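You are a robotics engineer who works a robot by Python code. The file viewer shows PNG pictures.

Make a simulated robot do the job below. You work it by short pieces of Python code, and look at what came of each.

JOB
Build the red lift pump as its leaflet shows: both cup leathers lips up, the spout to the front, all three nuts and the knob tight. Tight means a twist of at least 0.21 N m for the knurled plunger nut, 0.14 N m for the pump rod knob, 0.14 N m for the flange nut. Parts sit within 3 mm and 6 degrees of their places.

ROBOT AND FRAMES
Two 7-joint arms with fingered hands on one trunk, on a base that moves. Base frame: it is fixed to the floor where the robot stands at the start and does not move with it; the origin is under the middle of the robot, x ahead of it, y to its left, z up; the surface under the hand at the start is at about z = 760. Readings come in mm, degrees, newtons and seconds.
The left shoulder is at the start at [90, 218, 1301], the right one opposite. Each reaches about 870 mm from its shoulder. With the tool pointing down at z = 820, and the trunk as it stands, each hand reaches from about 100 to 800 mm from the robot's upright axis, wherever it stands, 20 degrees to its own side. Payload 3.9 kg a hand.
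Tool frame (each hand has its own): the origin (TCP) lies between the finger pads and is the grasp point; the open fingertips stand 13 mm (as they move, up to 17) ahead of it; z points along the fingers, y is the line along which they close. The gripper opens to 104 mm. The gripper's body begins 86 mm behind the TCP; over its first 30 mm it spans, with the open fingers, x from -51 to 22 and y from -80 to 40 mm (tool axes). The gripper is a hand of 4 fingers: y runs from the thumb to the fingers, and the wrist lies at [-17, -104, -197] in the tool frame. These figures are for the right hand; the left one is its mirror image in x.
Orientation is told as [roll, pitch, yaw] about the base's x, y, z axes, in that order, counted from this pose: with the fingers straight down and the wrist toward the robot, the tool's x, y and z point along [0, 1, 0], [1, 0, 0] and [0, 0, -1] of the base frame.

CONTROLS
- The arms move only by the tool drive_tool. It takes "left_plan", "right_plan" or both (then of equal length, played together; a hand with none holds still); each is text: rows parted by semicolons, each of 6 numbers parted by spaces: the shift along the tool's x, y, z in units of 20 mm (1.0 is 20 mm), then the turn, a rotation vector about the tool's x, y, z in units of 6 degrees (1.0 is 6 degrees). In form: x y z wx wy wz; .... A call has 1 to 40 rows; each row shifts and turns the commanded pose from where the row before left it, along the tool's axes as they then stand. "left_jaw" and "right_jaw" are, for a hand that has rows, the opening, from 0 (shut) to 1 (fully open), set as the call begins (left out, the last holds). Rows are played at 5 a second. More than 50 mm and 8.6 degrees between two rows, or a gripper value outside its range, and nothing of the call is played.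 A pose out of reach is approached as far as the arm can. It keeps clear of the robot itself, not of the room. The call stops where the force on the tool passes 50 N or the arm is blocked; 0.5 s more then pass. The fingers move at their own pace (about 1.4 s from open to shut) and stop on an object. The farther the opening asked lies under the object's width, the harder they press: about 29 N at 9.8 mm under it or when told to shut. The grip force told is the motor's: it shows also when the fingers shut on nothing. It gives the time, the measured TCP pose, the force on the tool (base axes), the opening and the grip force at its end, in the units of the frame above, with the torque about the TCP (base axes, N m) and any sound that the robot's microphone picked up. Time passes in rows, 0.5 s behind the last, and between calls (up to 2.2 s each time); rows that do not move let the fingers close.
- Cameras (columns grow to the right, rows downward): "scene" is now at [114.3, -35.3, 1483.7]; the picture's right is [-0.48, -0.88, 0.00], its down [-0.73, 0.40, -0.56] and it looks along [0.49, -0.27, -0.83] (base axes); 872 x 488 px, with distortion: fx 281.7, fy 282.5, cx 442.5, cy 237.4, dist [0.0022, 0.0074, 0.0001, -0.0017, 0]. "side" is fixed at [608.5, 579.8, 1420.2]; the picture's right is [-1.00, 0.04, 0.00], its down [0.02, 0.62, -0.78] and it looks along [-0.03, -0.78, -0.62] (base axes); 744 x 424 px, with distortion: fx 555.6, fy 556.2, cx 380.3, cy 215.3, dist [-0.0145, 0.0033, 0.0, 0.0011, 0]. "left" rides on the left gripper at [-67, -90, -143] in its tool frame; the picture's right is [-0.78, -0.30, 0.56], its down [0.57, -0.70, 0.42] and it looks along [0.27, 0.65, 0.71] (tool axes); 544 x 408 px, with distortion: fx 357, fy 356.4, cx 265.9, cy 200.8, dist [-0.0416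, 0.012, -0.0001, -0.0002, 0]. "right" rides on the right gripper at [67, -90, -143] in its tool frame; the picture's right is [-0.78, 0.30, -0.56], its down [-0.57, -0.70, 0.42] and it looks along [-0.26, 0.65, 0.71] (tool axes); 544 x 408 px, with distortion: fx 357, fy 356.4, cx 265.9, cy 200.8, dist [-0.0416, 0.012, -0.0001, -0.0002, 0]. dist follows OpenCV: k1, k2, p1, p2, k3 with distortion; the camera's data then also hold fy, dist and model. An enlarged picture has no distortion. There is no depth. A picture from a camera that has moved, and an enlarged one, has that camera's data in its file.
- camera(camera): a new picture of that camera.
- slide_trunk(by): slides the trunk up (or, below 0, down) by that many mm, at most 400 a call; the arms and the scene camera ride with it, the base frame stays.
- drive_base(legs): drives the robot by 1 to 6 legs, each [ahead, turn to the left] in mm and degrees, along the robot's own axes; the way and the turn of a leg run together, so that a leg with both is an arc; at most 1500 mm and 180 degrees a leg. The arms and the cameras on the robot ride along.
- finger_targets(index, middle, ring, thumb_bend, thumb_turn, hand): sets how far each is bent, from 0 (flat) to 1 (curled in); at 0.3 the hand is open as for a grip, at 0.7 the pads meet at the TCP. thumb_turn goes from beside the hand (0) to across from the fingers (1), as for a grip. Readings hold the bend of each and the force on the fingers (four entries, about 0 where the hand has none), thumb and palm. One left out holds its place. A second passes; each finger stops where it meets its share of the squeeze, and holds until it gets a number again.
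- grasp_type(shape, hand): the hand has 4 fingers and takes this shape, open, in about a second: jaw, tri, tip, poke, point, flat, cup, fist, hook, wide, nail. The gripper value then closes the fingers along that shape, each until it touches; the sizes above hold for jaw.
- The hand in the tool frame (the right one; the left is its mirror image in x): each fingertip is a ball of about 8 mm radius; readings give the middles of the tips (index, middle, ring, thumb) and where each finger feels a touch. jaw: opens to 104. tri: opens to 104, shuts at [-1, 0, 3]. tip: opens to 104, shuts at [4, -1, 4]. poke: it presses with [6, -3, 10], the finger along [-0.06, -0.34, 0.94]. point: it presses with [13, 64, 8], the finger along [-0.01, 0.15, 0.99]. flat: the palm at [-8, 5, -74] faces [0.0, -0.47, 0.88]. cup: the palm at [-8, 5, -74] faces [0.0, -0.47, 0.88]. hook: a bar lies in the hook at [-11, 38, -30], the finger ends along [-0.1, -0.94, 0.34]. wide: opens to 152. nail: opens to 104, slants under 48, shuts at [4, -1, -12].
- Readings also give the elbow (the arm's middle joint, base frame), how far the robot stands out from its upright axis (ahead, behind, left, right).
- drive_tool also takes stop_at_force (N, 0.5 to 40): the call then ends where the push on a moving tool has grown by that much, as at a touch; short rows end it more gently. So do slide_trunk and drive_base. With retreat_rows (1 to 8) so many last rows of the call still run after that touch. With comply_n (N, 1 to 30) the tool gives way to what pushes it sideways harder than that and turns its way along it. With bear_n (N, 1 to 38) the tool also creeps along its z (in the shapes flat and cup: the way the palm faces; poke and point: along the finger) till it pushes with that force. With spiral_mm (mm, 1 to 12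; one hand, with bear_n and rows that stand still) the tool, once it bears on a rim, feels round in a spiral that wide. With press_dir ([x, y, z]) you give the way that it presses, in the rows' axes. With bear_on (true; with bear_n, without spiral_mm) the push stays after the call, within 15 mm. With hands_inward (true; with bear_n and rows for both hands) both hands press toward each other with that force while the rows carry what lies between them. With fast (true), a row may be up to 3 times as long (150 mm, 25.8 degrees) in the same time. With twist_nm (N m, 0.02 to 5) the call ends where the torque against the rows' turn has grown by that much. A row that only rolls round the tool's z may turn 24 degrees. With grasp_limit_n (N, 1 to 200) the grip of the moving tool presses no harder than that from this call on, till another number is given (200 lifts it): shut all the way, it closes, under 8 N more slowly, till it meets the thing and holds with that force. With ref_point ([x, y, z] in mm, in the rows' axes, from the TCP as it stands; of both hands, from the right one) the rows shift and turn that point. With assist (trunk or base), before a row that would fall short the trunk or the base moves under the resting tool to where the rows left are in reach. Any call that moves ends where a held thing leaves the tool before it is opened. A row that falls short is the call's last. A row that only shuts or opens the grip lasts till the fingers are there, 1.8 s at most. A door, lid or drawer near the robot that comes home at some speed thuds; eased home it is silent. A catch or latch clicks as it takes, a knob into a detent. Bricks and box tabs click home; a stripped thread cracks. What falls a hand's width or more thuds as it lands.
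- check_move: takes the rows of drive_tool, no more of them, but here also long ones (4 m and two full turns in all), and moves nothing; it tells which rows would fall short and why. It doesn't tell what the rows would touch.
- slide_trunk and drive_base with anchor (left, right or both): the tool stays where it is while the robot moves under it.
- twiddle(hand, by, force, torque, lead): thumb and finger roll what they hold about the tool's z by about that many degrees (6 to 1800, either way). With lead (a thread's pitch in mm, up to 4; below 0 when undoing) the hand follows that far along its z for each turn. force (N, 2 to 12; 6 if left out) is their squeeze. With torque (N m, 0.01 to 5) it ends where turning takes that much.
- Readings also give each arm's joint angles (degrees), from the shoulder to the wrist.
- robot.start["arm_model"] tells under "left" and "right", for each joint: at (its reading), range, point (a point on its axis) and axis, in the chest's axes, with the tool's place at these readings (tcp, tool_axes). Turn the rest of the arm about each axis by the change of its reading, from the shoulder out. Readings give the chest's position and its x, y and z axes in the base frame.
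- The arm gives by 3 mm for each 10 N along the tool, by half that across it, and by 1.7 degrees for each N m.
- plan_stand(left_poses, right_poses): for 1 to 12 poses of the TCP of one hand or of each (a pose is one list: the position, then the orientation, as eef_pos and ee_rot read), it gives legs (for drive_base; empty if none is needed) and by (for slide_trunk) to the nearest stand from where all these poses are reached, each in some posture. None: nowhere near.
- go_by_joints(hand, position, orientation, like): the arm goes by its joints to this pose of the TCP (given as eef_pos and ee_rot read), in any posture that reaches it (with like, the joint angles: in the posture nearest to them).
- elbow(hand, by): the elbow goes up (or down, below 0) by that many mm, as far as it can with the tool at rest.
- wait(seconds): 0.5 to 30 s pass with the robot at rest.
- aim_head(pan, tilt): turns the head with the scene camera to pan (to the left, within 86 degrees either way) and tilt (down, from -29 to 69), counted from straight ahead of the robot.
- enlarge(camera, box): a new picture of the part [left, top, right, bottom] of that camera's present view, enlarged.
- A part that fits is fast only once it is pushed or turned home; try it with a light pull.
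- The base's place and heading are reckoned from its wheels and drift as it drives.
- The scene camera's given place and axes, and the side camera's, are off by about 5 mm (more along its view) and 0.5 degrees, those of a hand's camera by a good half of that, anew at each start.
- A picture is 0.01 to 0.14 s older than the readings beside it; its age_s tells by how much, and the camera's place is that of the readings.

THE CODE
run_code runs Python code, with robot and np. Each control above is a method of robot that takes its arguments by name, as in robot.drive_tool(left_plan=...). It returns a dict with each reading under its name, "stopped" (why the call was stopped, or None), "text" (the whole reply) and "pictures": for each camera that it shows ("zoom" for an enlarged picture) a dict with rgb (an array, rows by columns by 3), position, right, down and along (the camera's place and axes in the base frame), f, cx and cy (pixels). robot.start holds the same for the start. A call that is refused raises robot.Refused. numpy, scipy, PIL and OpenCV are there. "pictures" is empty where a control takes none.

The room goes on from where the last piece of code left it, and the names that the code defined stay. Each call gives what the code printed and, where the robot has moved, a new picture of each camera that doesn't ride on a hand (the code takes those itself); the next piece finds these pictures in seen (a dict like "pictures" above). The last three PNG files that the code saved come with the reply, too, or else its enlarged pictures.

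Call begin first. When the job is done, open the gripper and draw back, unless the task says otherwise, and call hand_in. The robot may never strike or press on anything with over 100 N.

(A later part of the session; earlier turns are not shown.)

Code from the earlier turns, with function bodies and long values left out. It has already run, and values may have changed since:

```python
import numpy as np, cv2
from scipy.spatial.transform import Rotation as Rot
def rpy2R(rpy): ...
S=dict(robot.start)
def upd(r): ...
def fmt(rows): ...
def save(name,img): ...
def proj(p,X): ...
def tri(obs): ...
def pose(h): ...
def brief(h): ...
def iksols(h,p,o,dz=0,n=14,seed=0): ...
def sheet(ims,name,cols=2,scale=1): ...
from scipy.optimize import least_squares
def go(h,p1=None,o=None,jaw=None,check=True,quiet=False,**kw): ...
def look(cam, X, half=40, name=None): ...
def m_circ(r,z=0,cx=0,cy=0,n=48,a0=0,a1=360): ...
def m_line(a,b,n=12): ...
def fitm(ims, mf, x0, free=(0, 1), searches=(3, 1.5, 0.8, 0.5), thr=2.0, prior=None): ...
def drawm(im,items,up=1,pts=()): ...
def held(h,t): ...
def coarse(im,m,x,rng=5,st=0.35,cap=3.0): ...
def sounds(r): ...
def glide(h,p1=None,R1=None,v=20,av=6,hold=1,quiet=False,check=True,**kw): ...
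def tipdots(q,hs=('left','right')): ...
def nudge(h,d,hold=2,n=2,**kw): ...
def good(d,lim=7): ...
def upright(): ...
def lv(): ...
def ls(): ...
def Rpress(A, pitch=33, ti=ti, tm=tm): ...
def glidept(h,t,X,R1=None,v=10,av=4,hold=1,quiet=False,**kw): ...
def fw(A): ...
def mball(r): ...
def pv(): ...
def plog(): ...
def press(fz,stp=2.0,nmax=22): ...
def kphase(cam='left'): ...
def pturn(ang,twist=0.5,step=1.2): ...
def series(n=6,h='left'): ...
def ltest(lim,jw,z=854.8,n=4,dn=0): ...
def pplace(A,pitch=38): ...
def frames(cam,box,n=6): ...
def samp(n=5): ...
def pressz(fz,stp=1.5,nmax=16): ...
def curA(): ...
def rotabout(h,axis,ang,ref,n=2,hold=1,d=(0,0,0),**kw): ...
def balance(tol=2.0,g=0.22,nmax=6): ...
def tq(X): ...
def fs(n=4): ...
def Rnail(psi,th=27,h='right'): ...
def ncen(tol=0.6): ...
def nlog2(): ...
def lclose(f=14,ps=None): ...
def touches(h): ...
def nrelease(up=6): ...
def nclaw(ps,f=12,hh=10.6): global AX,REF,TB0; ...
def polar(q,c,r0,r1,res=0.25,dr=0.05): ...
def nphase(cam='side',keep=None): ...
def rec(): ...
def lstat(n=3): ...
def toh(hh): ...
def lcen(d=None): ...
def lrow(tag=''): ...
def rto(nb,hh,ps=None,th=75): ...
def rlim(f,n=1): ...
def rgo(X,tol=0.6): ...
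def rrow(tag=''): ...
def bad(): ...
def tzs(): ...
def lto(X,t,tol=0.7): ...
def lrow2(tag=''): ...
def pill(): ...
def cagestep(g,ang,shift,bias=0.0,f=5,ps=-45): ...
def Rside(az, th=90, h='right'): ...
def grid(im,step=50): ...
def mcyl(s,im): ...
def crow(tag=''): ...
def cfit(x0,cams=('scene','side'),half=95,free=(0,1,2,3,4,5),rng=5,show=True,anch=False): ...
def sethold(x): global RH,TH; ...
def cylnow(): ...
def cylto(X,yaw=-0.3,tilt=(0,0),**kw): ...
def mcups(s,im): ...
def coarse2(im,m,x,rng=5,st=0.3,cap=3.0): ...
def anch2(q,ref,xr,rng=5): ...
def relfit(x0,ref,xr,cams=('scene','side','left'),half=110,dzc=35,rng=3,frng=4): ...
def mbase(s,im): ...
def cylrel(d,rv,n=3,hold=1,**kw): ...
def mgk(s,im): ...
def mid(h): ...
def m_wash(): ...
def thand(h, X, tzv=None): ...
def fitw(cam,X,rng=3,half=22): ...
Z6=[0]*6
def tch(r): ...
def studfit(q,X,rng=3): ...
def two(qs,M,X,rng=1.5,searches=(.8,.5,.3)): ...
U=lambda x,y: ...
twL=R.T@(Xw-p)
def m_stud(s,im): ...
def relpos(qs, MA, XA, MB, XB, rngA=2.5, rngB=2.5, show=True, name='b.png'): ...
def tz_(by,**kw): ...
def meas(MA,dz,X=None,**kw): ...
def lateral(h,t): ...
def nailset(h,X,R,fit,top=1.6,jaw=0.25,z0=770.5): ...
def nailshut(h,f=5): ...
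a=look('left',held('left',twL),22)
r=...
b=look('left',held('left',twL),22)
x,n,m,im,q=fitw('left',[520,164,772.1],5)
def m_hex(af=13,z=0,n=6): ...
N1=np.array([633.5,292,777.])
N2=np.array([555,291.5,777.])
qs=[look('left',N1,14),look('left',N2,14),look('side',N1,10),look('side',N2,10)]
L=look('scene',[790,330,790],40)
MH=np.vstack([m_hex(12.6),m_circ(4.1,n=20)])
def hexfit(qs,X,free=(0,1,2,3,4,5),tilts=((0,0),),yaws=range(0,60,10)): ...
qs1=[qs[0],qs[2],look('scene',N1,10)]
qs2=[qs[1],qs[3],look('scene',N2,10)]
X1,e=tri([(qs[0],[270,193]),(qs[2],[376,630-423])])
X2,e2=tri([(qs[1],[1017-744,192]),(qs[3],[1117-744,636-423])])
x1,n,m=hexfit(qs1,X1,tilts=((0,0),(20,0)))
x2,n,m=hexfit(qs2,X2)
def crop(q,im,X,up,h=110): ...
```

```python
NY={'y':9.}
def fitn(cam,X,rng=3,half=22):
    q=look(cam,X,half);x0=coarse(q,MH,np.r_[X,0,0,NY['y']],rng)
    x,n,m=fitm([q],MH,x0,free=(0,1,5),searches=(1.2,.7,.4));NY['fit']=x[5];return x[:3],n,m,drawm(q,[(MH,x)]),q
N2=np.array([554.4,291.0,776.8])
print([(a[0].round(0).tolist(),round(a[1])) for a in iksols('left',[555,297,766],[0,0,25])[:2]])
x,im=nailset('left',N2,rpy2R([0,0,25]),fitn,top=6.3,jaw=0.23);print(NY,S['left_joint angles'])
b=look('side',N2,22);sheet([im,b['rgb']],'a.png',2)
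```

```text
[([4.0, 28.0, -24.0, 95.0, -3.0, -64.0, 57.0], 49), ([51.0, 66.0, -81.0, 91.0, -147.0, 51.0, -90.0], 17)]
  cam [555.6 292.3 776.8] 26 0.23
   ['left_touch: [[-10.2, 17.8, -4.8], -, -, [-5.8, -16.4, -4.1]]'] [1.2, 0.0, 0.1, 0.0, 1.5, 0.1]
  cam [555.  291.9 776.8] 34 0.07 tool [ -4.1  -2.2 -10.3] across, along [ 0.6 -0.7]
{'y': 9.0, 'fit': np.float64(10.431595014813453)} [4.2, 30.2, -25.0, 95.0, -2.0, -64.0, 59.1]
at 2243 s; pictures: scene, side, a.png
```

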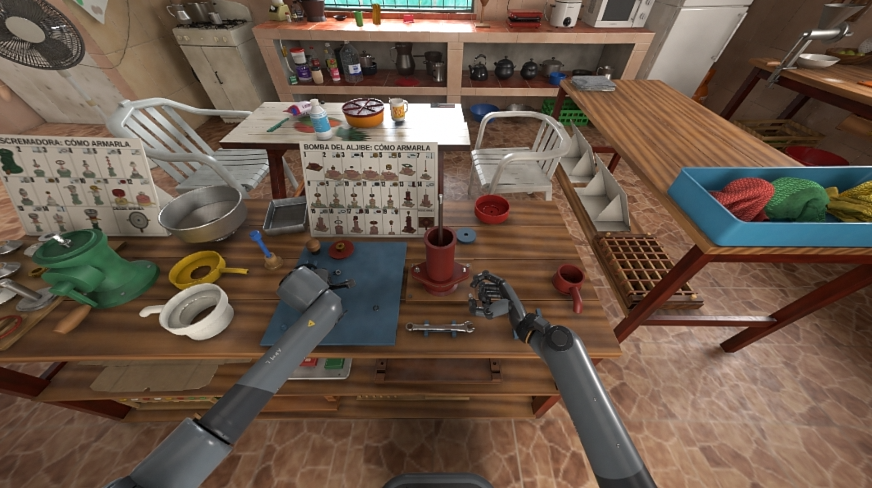

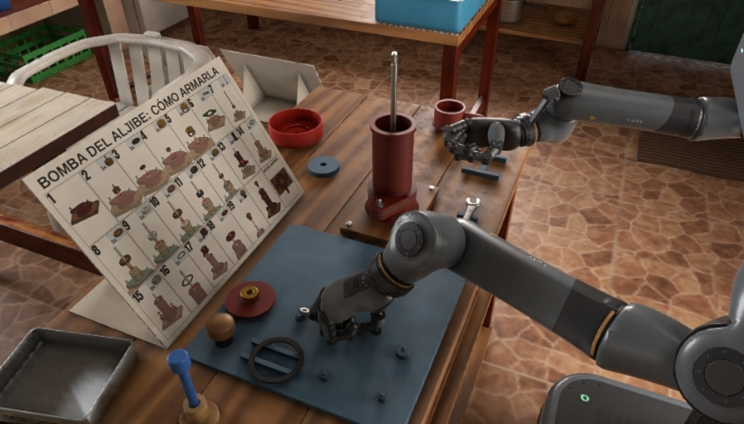

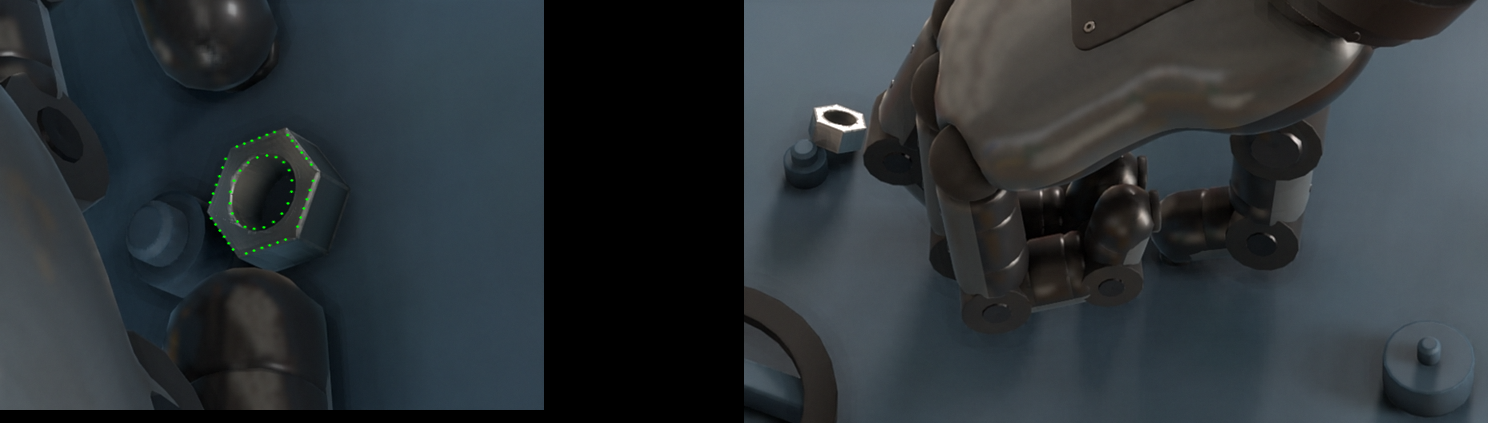

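```python
nailshut('left')
a=look('left',N2,22)
nudge('left',[0.5,-1.5,8],n=1,hold=1);print(tch(S),S['left_finger forces'])
b=look('left',N2+[0,0,7],22);c=look('scene',N2,10)
sheet([a['rgb'],b['rgb'],c['rgb']],'a.png',2)
```

```text
left p [555.9 301.4 766.6] rpy [ 0.   0.2 25.4] F [0.6 0.3 2.2] T [-0.03  0.01 -0.02] w 9.8 gf 4.8 ff [3.6, 0.0, 0.1, 0.0, 1.7, 0.0] stop: None
   ['left_touch: [[-6.8, 7.3, -6.8], -, -, [-3.0, -8.5, -9.9]]'] [[-8.2, 10.1, -12.1], [10.9, -3.6, -46.0], [29.8, -6.8, -53.2], [-0.6, -14.5, -13.6]]
['left_touch: [[-7.6, 4.2, -5.9], -, -, [-4.8, -10.5, -5.5]]'] [3.7, 0.1, 0.0, 0.1, 4.0, 0.1]
at 2245 s; pictures: scene, side, a.png
```

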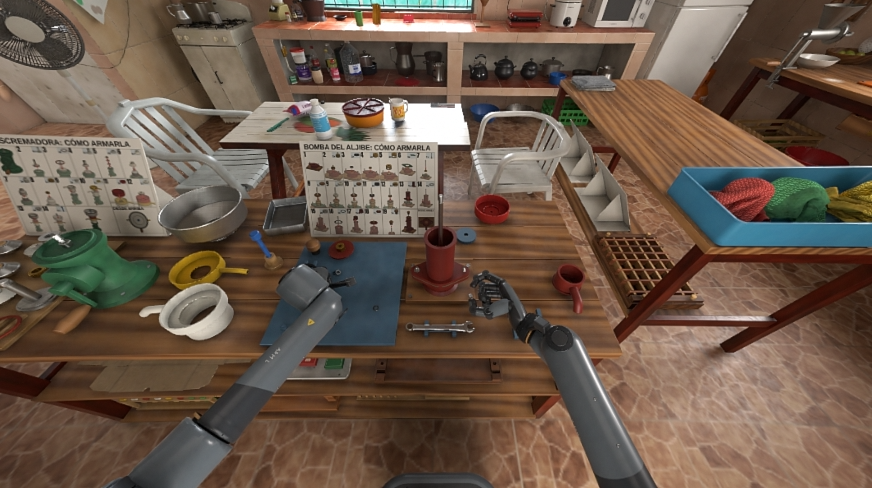

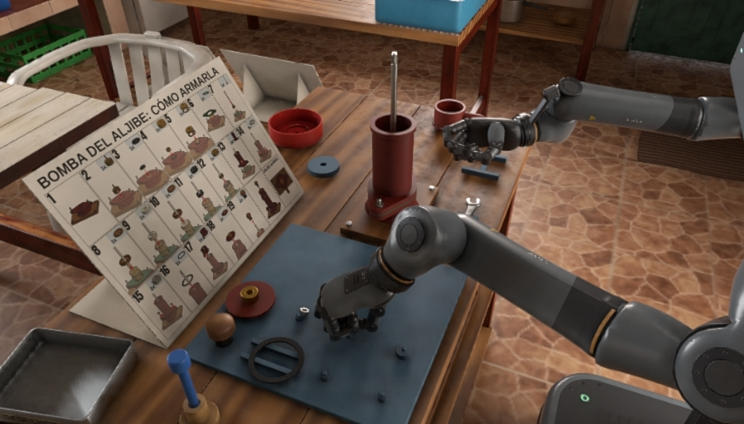

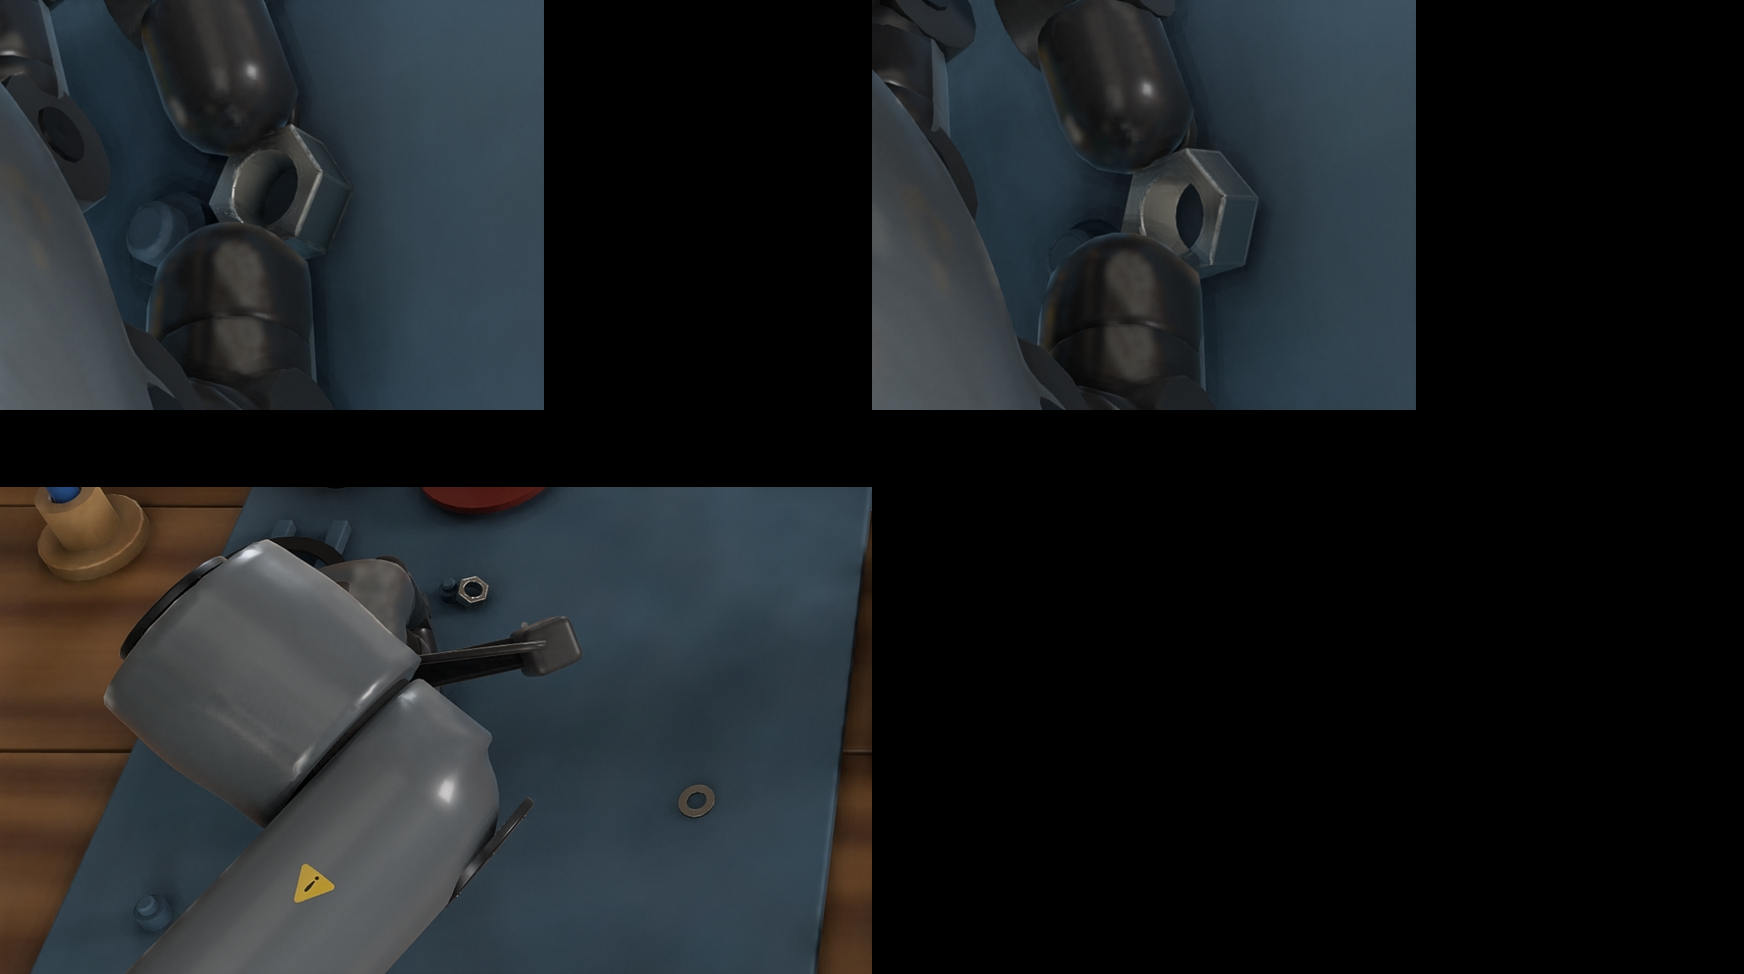

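```python
nudge('left',[1,-10,8],n=3,hold=2);print(tch(S),S['left_finger forces'],S['left_fingertips'])
X=held('left',[-9,-4.5,-6])
qs=[look('left',X,18),look('side',X,12)]
x,n,m=hexfit(qs[:1],X,free=(0,1,3,4,5),tilts=((0,0),));print(x,n,m)
sheet([drawm(qs[0],[(MH,x)]),qs[0]['rgb'],qs[1]['rgb']],'a.png',2)
```

```text
['left_touch: [[-7.1, 2.8, -5.3], -, -, [-4.9, -9.7, -5.1]]'] [3.7, 0.0, 0.0, 0.1, 4.0, 0.0] [[-8.3, 9.1, -12.2], [11.4, -2.5, -55.6], [30.0, -4.6, -63.7], [-0.1, -14.6, -12.9]]
[556.79 279.58 784.9   31.41  12.04  26.01] 32 0.04
at 2246 s; pictures: scene, side, a.png
```

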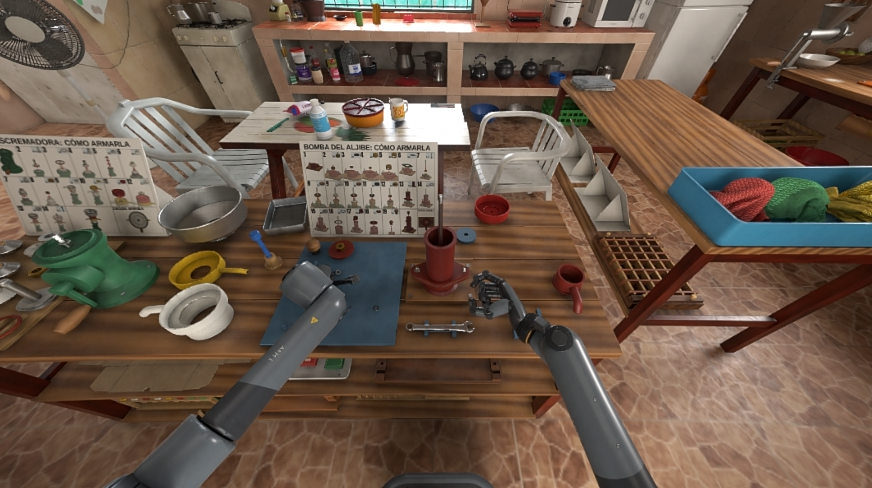

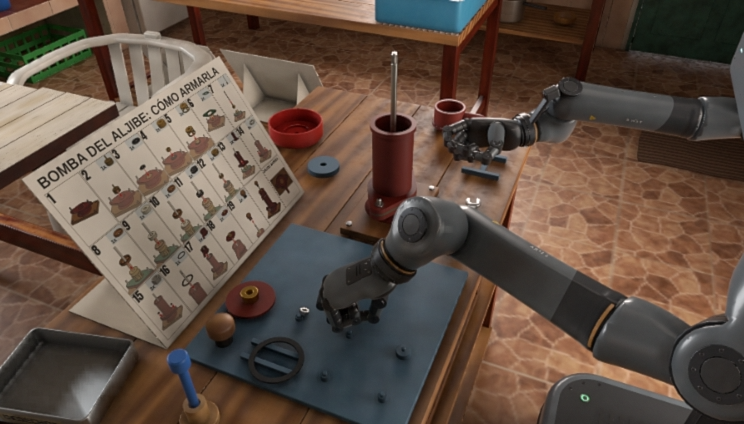

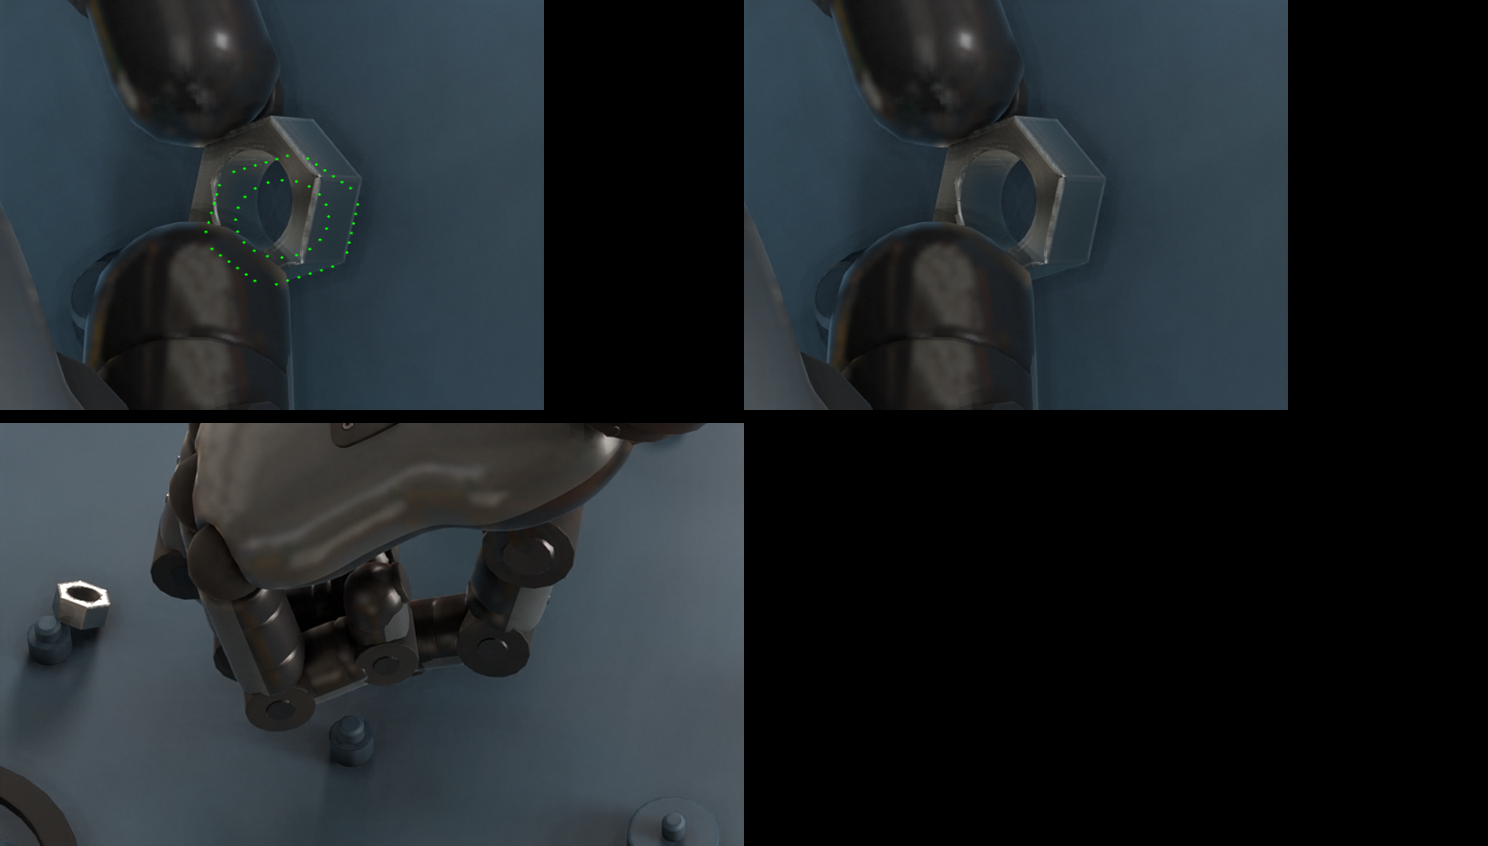

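```python
HN=6.5
def hexc(k,z=0,af=12.9): r=af/2/np.cos(np.pi/6);a=np.radians(60*k+30);return np.array([r*np.cos(a),r*np.sin(a),z])
def pnp(obs,x0,free=(0,1,2,3,4,5)):
    x=np.array(x0,float);free=list(free)
    def f(v):
        y=x.copy();y[free]=v;Rm=Rot.from_rotvec(np.radians(y[3:6])).as_matrix()
        return np.concatenate([proj(q,Rm@m+y[:3])-np.array(uv) for q,m,uv in obs])
    so=least_squares(f,x[free]);x[free]=so.x;return x,np.abs(so.fun).mean()
q=qs[0]
obs=[(q,hexc(0),(205,148)),(q,hexc(-1),(273,116)),(q,hexc(-2),(319,177)),(q,hexc(-3),(302,263)),(q,hexc(-1,-HN),(313,119)),(q,hexc(-2,-HN),(361,177)),(q,hexc(-3,-HN),(345,261))]
x,e=pnp(obs,np.r_[X,0,0,9]);Rm=Rot.from_rotvec(np.radians(x[3:6])).as_matrix();print(x,e,Rm[:,2])
p,R=pose('left');print(R.T@(x[:3]-p),R.T@Rm[:,2])
def m_nut(s,im):
    # origin at the top middle; edges seen from this camera (m_nut.x holds the rough pose)
    Rm=Rot.from_rotvec(np.radians(m_nut.x[3:6])).as_matrix();v=Rm.T@(im['position']-m_nut.x[:3]);o=[m_hex(12.8),m_circ(4.15,n=16)]
    vis=[v[:2]@[np.cos(np.radians(60*k+60)),np.sin(np.radians(60*k+60))]>0.15*np.linalg.norm(v) for k in range(6)]
    for k in range(6):
        A,B=hexc(k,-HN),hexc(k+1,-HN)
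        if vis[k]: o.append(m_line(A+(B-A)*.15,A+(B-A)*.85,6))
        if vis[k] or vis[k-1]: o.append(m_line(hexc(k,-1),hexc(k,1-HN),5))
    return np.vstack(o)
m_nut.x=x
sheet([drawm(q,[(m_nut,x)],2)],'a.png',1)
```

```text
[557.88 281.31 786.91  -4.79 -15.12   8.86] 1.388337654676101 [-0.27  0.06  0.96]
[-8.17 -1.66 -8.02] [ 0.17 -0.22 -0.96]
at 2246 s; pictures: a.png
```

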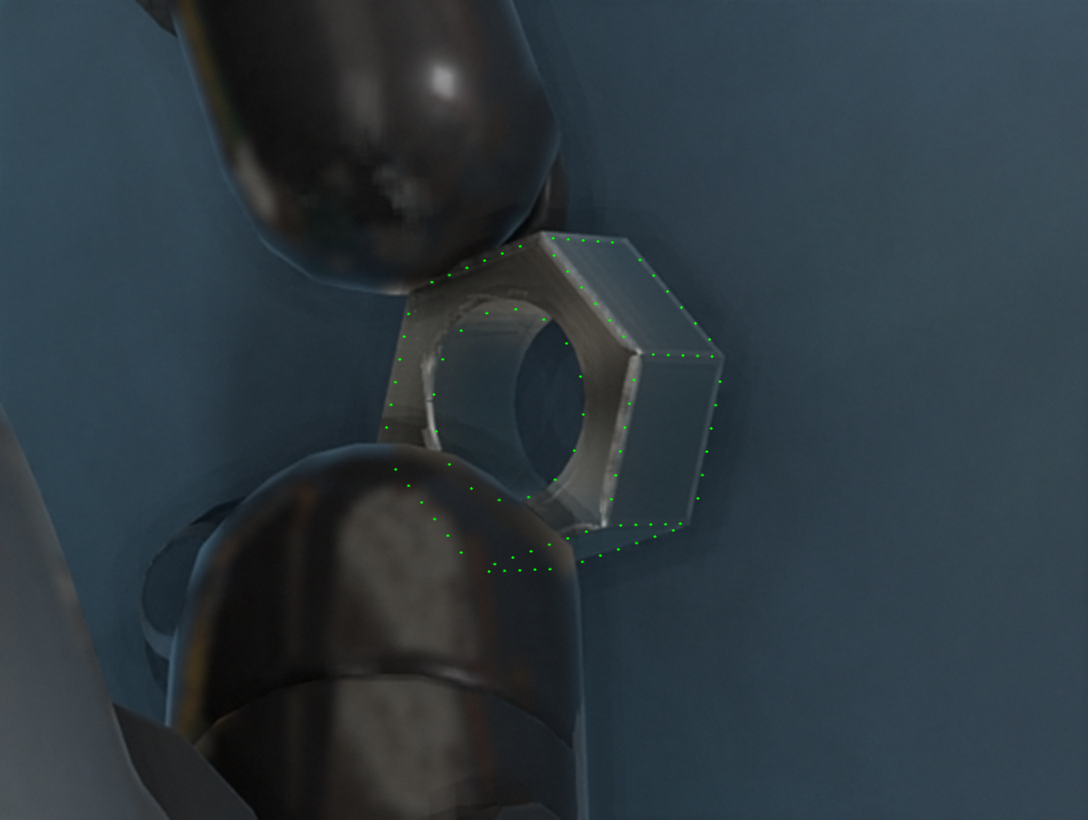

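```python
tn=np.array([-8.2,-2.5,-8.0])
glidept('left',tn,[558,270,800],v=8)
glidept('left',tn,[590,170,800],rpy2R([0,0,-3]),v=12,av=2.5)
glidept('left',tn,[590,170,784],v=6,stop_at_force=2)
r=upd(robot.drive_tool(left_plan=fmt([[0,0,0.05,0,0,0]]*10),stop_at_force=1.5));brief('left');print(tch(r))
a=look('left',held('left',tn),20)
r=go('left',jaw=0.25,check=False,hold=3,quiet=True);sounds(r)
nudge('left',[0,0,25],n=3,hold=1)
NY['y']=-19;x,n,m,im,q=fitn('left',[590,170,776.8],5);print(x,n,m,NY);N2=x.copy()
sheet([a['rgb'],im],'a.png',2)
```

```text
at [559.4 270.7 801.5] F [ 0.6 -0.5 -0.7] [5.3, 29.0, -25.4, 99.3, -2.6, -69.9, 58.9] 
  at [590.2 169.  798. ] F [-0.   0.5  0. ] [15.1, 29.5, -35.3, 94.5, 9.4, -59.7, 40.4] 
  at [589.5 170.9 783.8] F [-0.2 -0.2  0. ] [14.7, 28.9, -35.7, 92.4, 8.6, -57.6, 40.6] 
left p [593.6 179.2 768. ] rpy [ 0.4  0.  -3. ] F [-0.2  0.5  0.9] T [-0.02  0.01 -0.01] w 6.5 gf 5.3 ff [3.8, 0.0, 0.1, 0.1, 5.1, 0.0] stop: stopped in row 10 (left hand): the force on the tool changed by as much as was asked; the commanded pose now lies on the row's line, as far along as the tool got
['left_touch: [[-6.9, 2.7, -5.5], -, -, [-4.1, -9.9, -4.9]]']
[586.91 168.79 776.8 ] 39 0.15 {'y': -19, 'fit': np.float64(-17.144914287806802)}
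at 2258 s; pictures: scene, side, a.png
```

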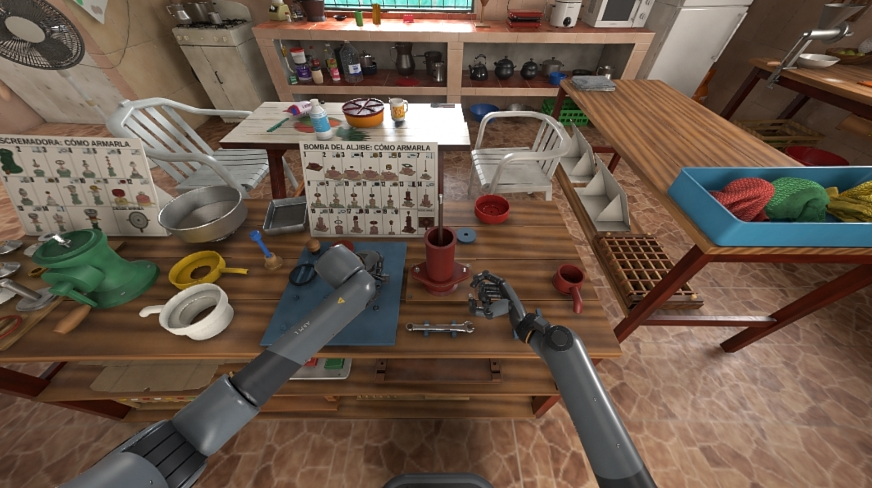

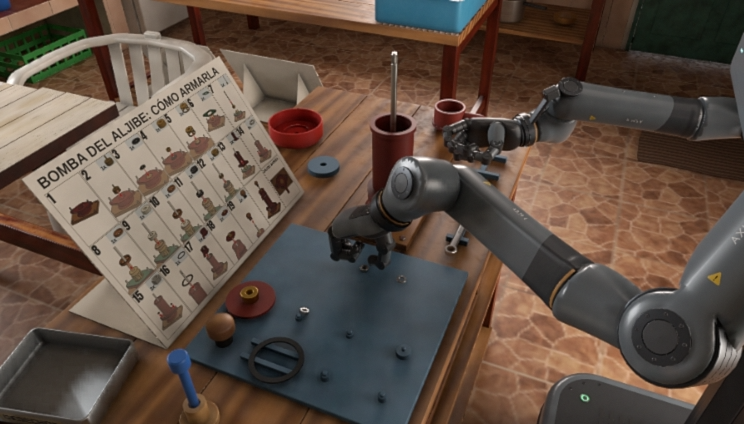

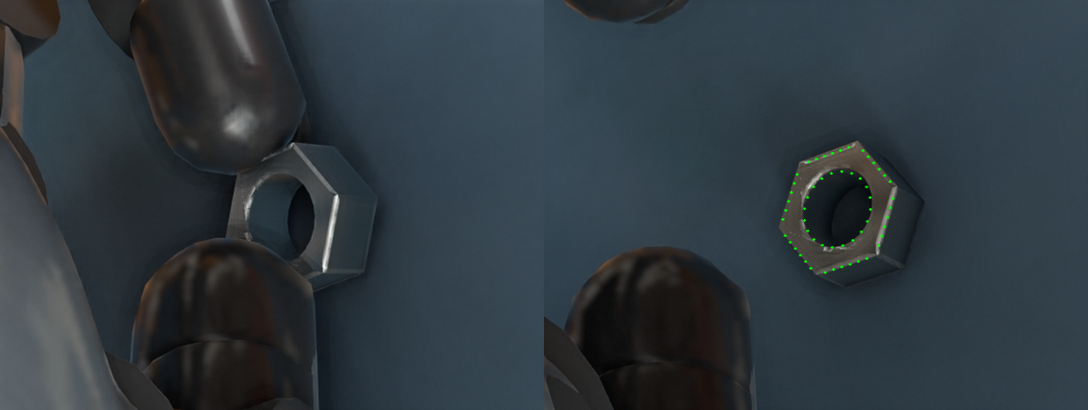

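```python
glide('left',[640,298,850],[0,0,0],v=25,quiet=True)
upd(robot.grasp_type(shape='poke',hand='left'));upd(robot.wait(seconds=1))
def pk(): return np.array(S['left_fingertips'][0])+[-2.5,-1.0,0]
print(pk())
N1=np.array([632.5,291.0,778.5]);nrm=np.array([-0.12,-0.42,0.9])
glidept('left',pk(),N1+nrm*7+[0,0,14],v=12,stop_at_force=2)
print(pk())
glidept('left',pk(),N1+nrm*7+[0,0,4],v=6,stop_at_force=1.5)
b=look('side',N1,15);c=look('scene',N1,10)
sheet([tipdots(q,['left']) for q in (b,c)],'a.png',2);print(tch(S),held('left',pk()))
```

```text
[-9.7 -1.2  3.1]
  at [632.1 288.2 799.5] F [-0.1 -0.  -0.8] [17.7, 36.8, -26.0, 86.8, 23.9, -54.4, 28.9] 
[-9.7 -1.2  3.1]
  at [631.3 288.9 789.9] F [0.2 0.8 0.4] [17.7, 36.1, -26.4, 85.1, 23.5, -52.9, 28.7] 
[] [631.28 288.89 789.92]
at 2266 s; pictures: scene, side, a.png
```

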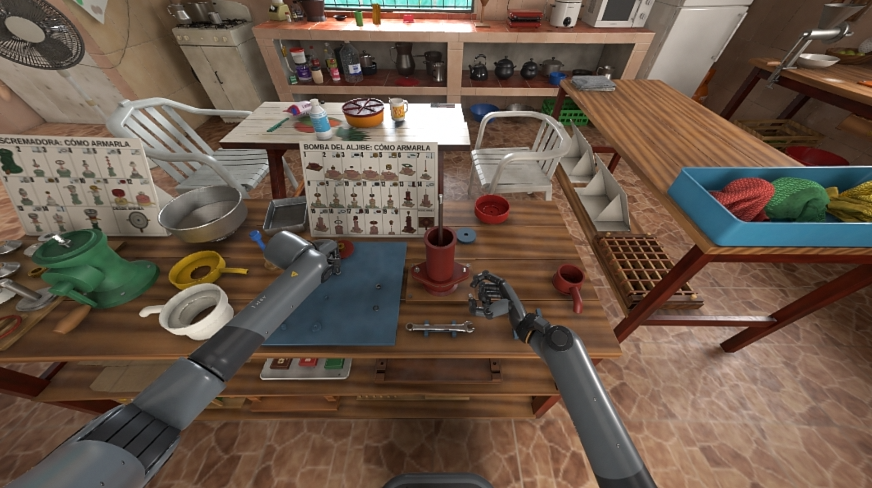

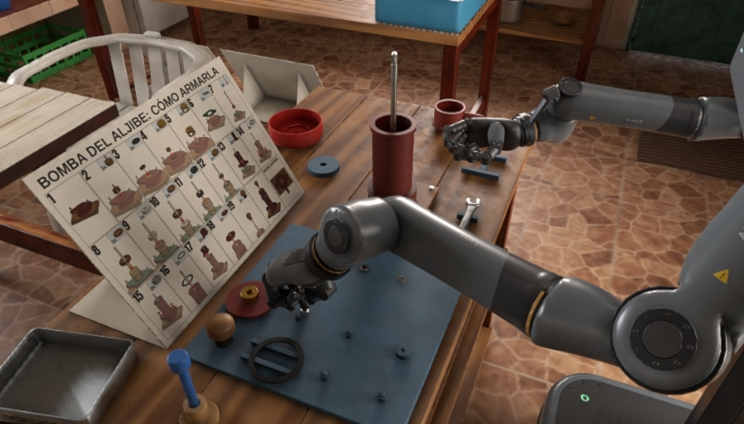

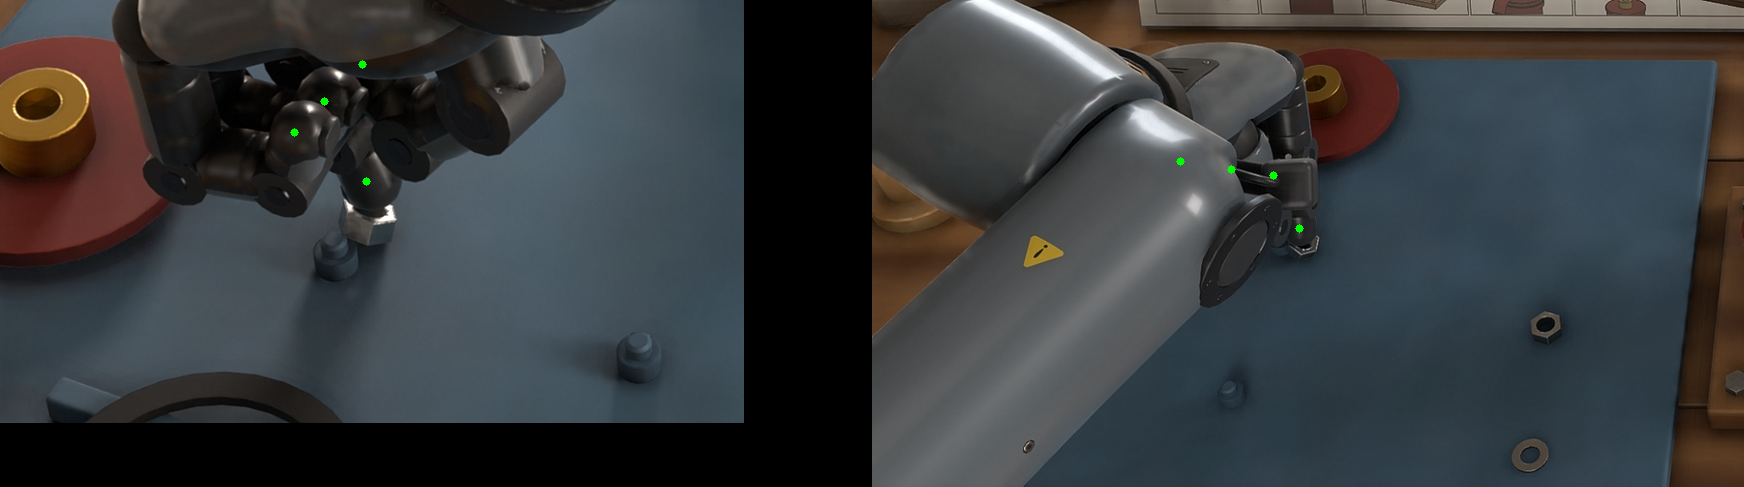

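```python
r=upd(robot.drive_tool(left_plan=fmt([[0,0,0.05,0,0,0]]*9),stop_at_force=1.0));brief('left');print(tch(r),held('left',pk()))
a=look('side',N1,15)
nudge('left',[-8,0.5,-0.5],n=6,hold=1);print(tch(S),S['left_finger forces'],held('left',pk()))
b=look('side',N1,15);c=look('scene',N1,10)
sheet([a['rgb'],b['rgb'],c['rgb']],'a.png',2)
```

```text
left p [632.7 297.1 789.7] rpy [-0.1  0.1 -0.3] F [0.3 0.9 0. ] T [0.02 0.03 0.03] w 0.1 gf 0.1 ff [0.7, 0.0, 0.0, 0.0, 0.1, 0.1] stop: stopped in row 7 (left hand): the force on the tool changed by as much as was asked; the commanded pose now lies on the row's line, as far along as the tool got
['left_touch: [[-7.2, 1.2, 11.3], -, -, -]'] [629.8  288.12 786.92]
[] [0.0, 0.0, 0.0, 0.0, 0.0, 0.1] [622.66 290.33 785.32]
at 2270 s; pictures: scene, side, a.png
```

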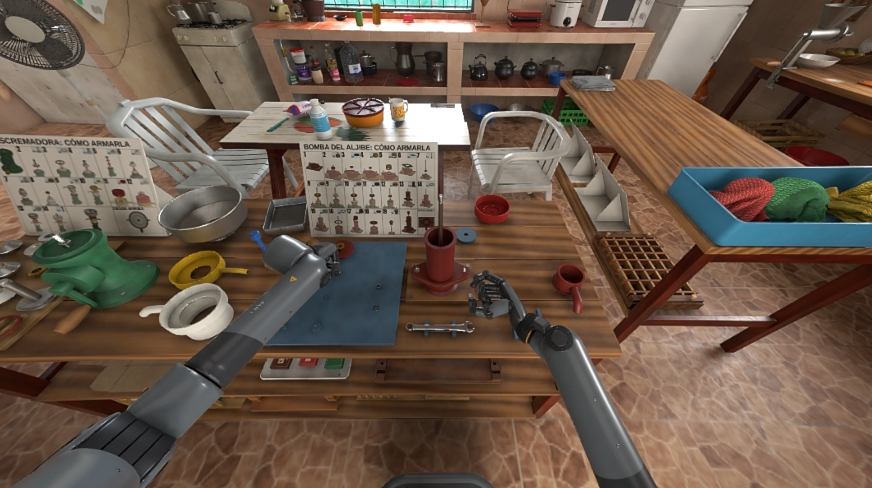

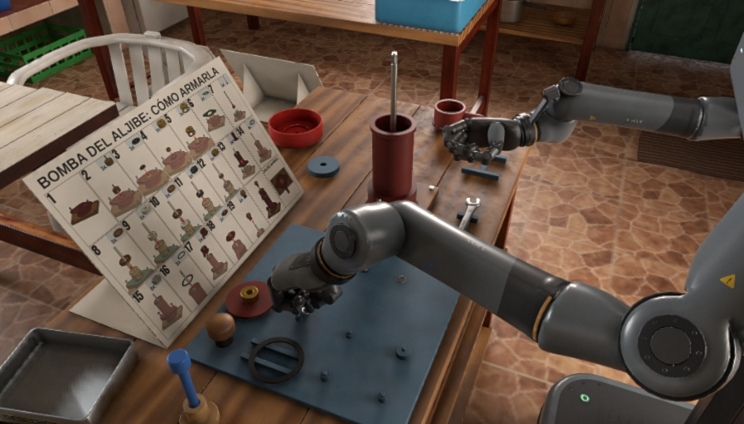

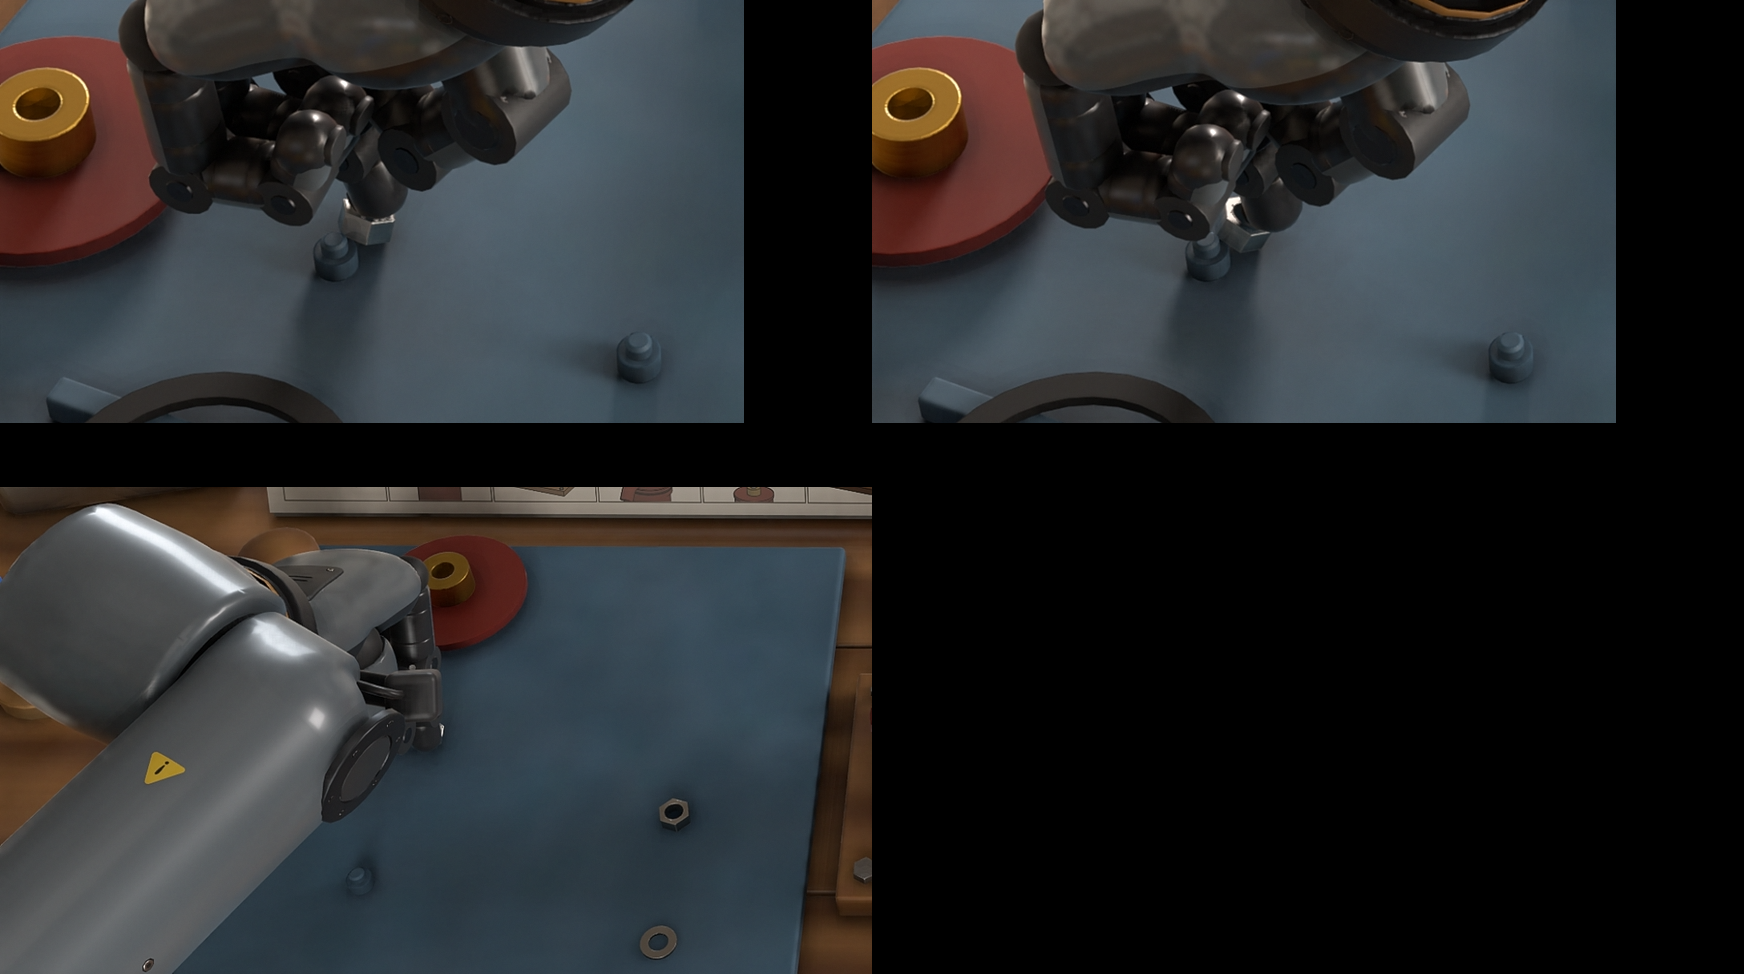

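```python
nudge('left',[0,0,12],n=2,hold=0);nudge('left',[-25,15,45],n=4,hold=1)
qs1=[look('left',N1,14),look('side',N1,10),look('scene',N1,10)]
sheet([q['rgb'] for q in qs1],'a.png',2)
```

```text
at 2272 s; pictures: scene, side, a.png
```

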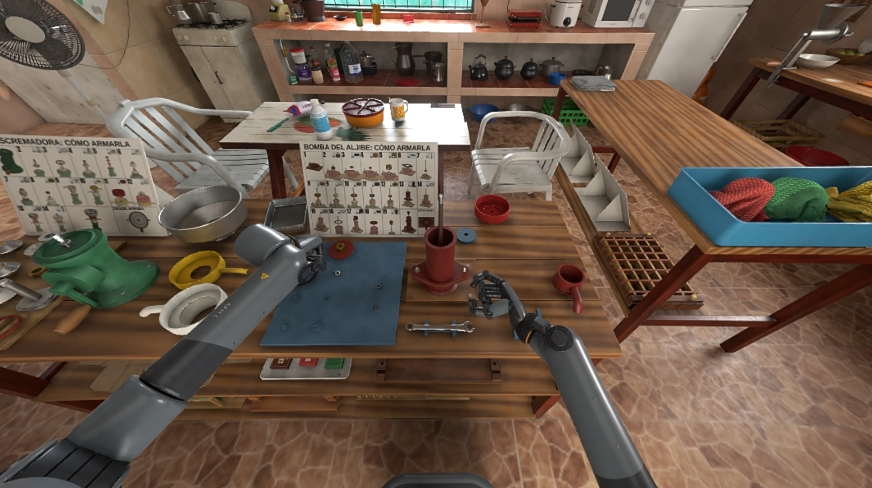

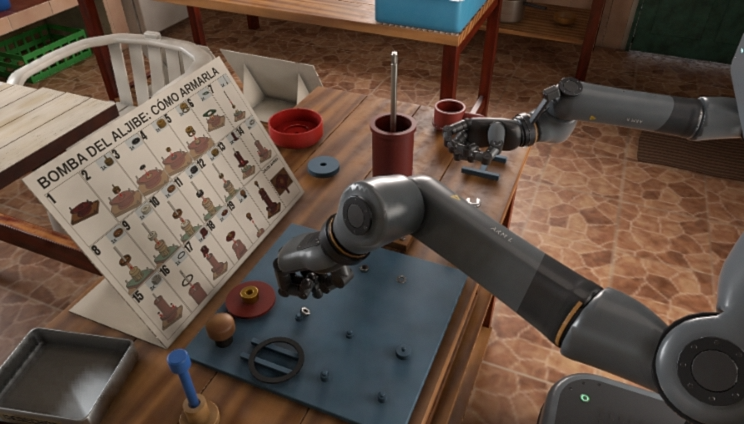

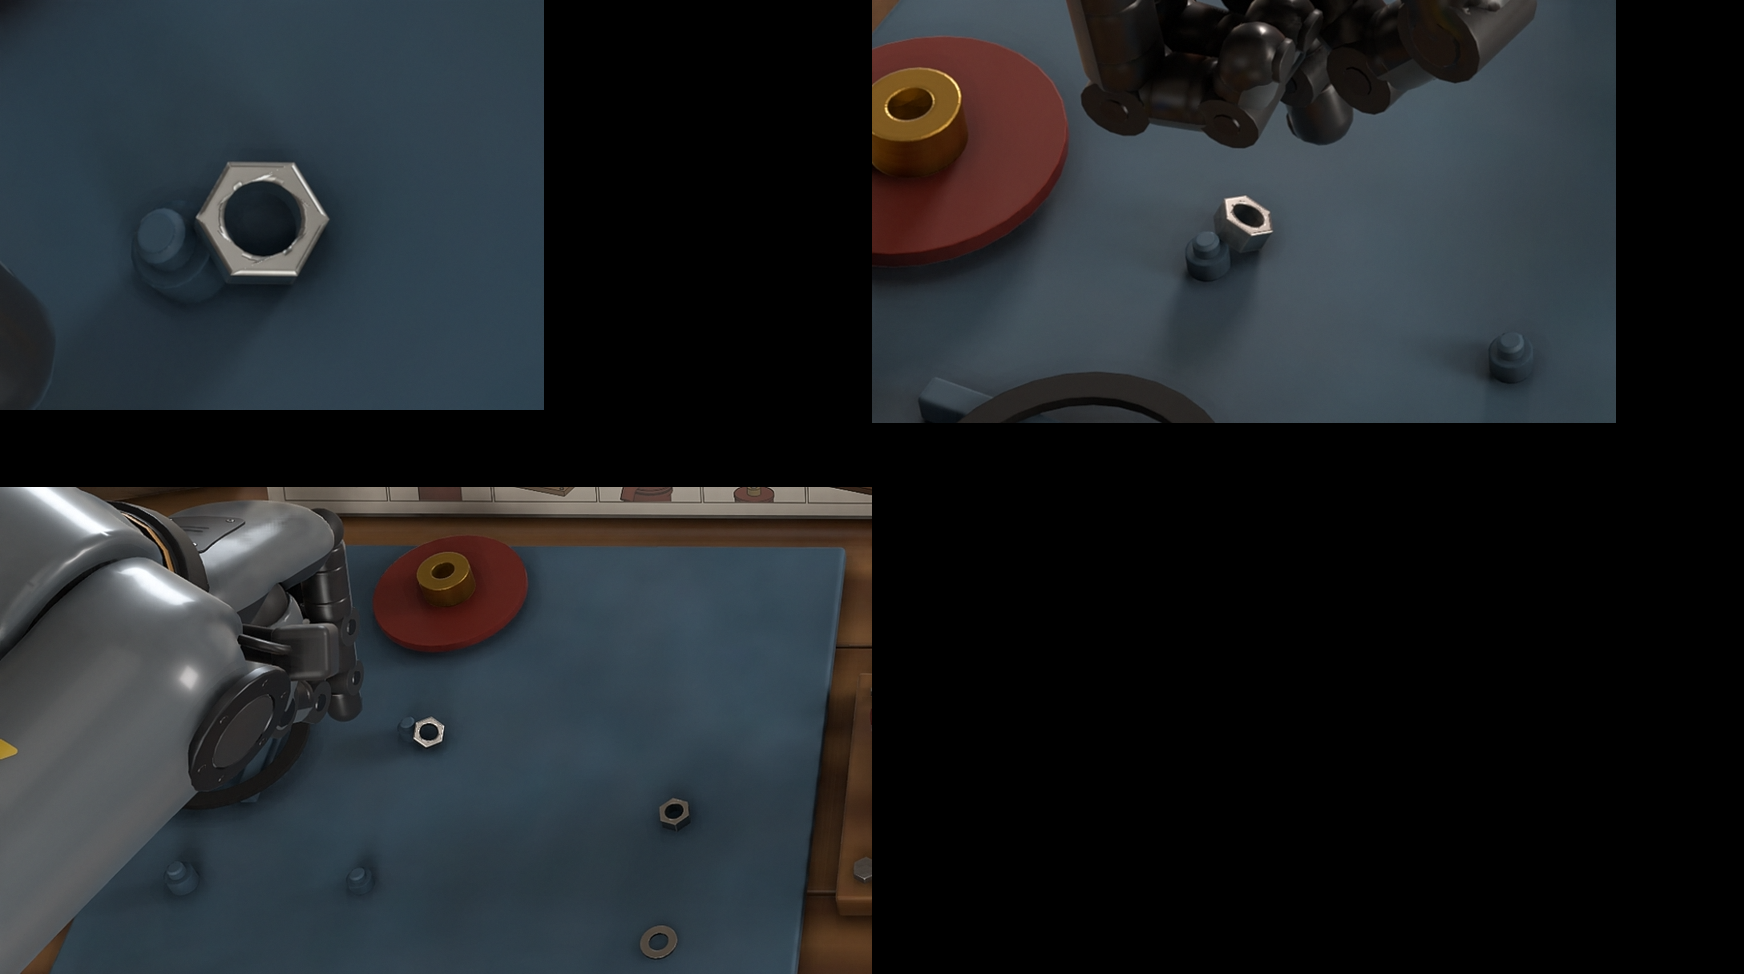

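```python
X1,e=tri([(qs1[0],[262,219]),(qs1[1],[1248-872,215])]);print(X1,e)
Pg,e=tri([(qs1[0],[159,232]),(qs1[1],[1206-872,239])]);print('peg',Pg,e)
x1,n,m=hexfit(qs1[:2],X1,tilts=((10,-25),(20,-15)));Rm=Rot.from_rotvec(np.radians(x1[3:6])).as_matrix();print(x1,n,m,Rm[:,2])
for k in range(3):
    d=Rm@[np.cos(np.radians(60*k)),np.sin(np.radians(60*k)),0];print('flat normal az',np.degrees(np.arctan2(d[1],d[0])).round(0),'el',np.degrees(np.arcsin(d[2])).round(0))
m_nut.x=x1
sheet([drawm(q,[(m_nut,x1)]) for q in qs1[:2]],'a.png',2)
```

```text
[629.48 292.58 779.07] [0.61, 0.61]
peg [635.34 304.02 779.48] [0.54, 0.54]
[629.8  292.5  778.02  22.2  -23.3   30.92] 67 0.12 [-0.27 -0.45  0.85]
flat normal az 28.0 el 28.0
flat normal az 96.0 el 26.0
flat normal az 151.0 el -1.0
at 2272 s; pictures: a.png
```

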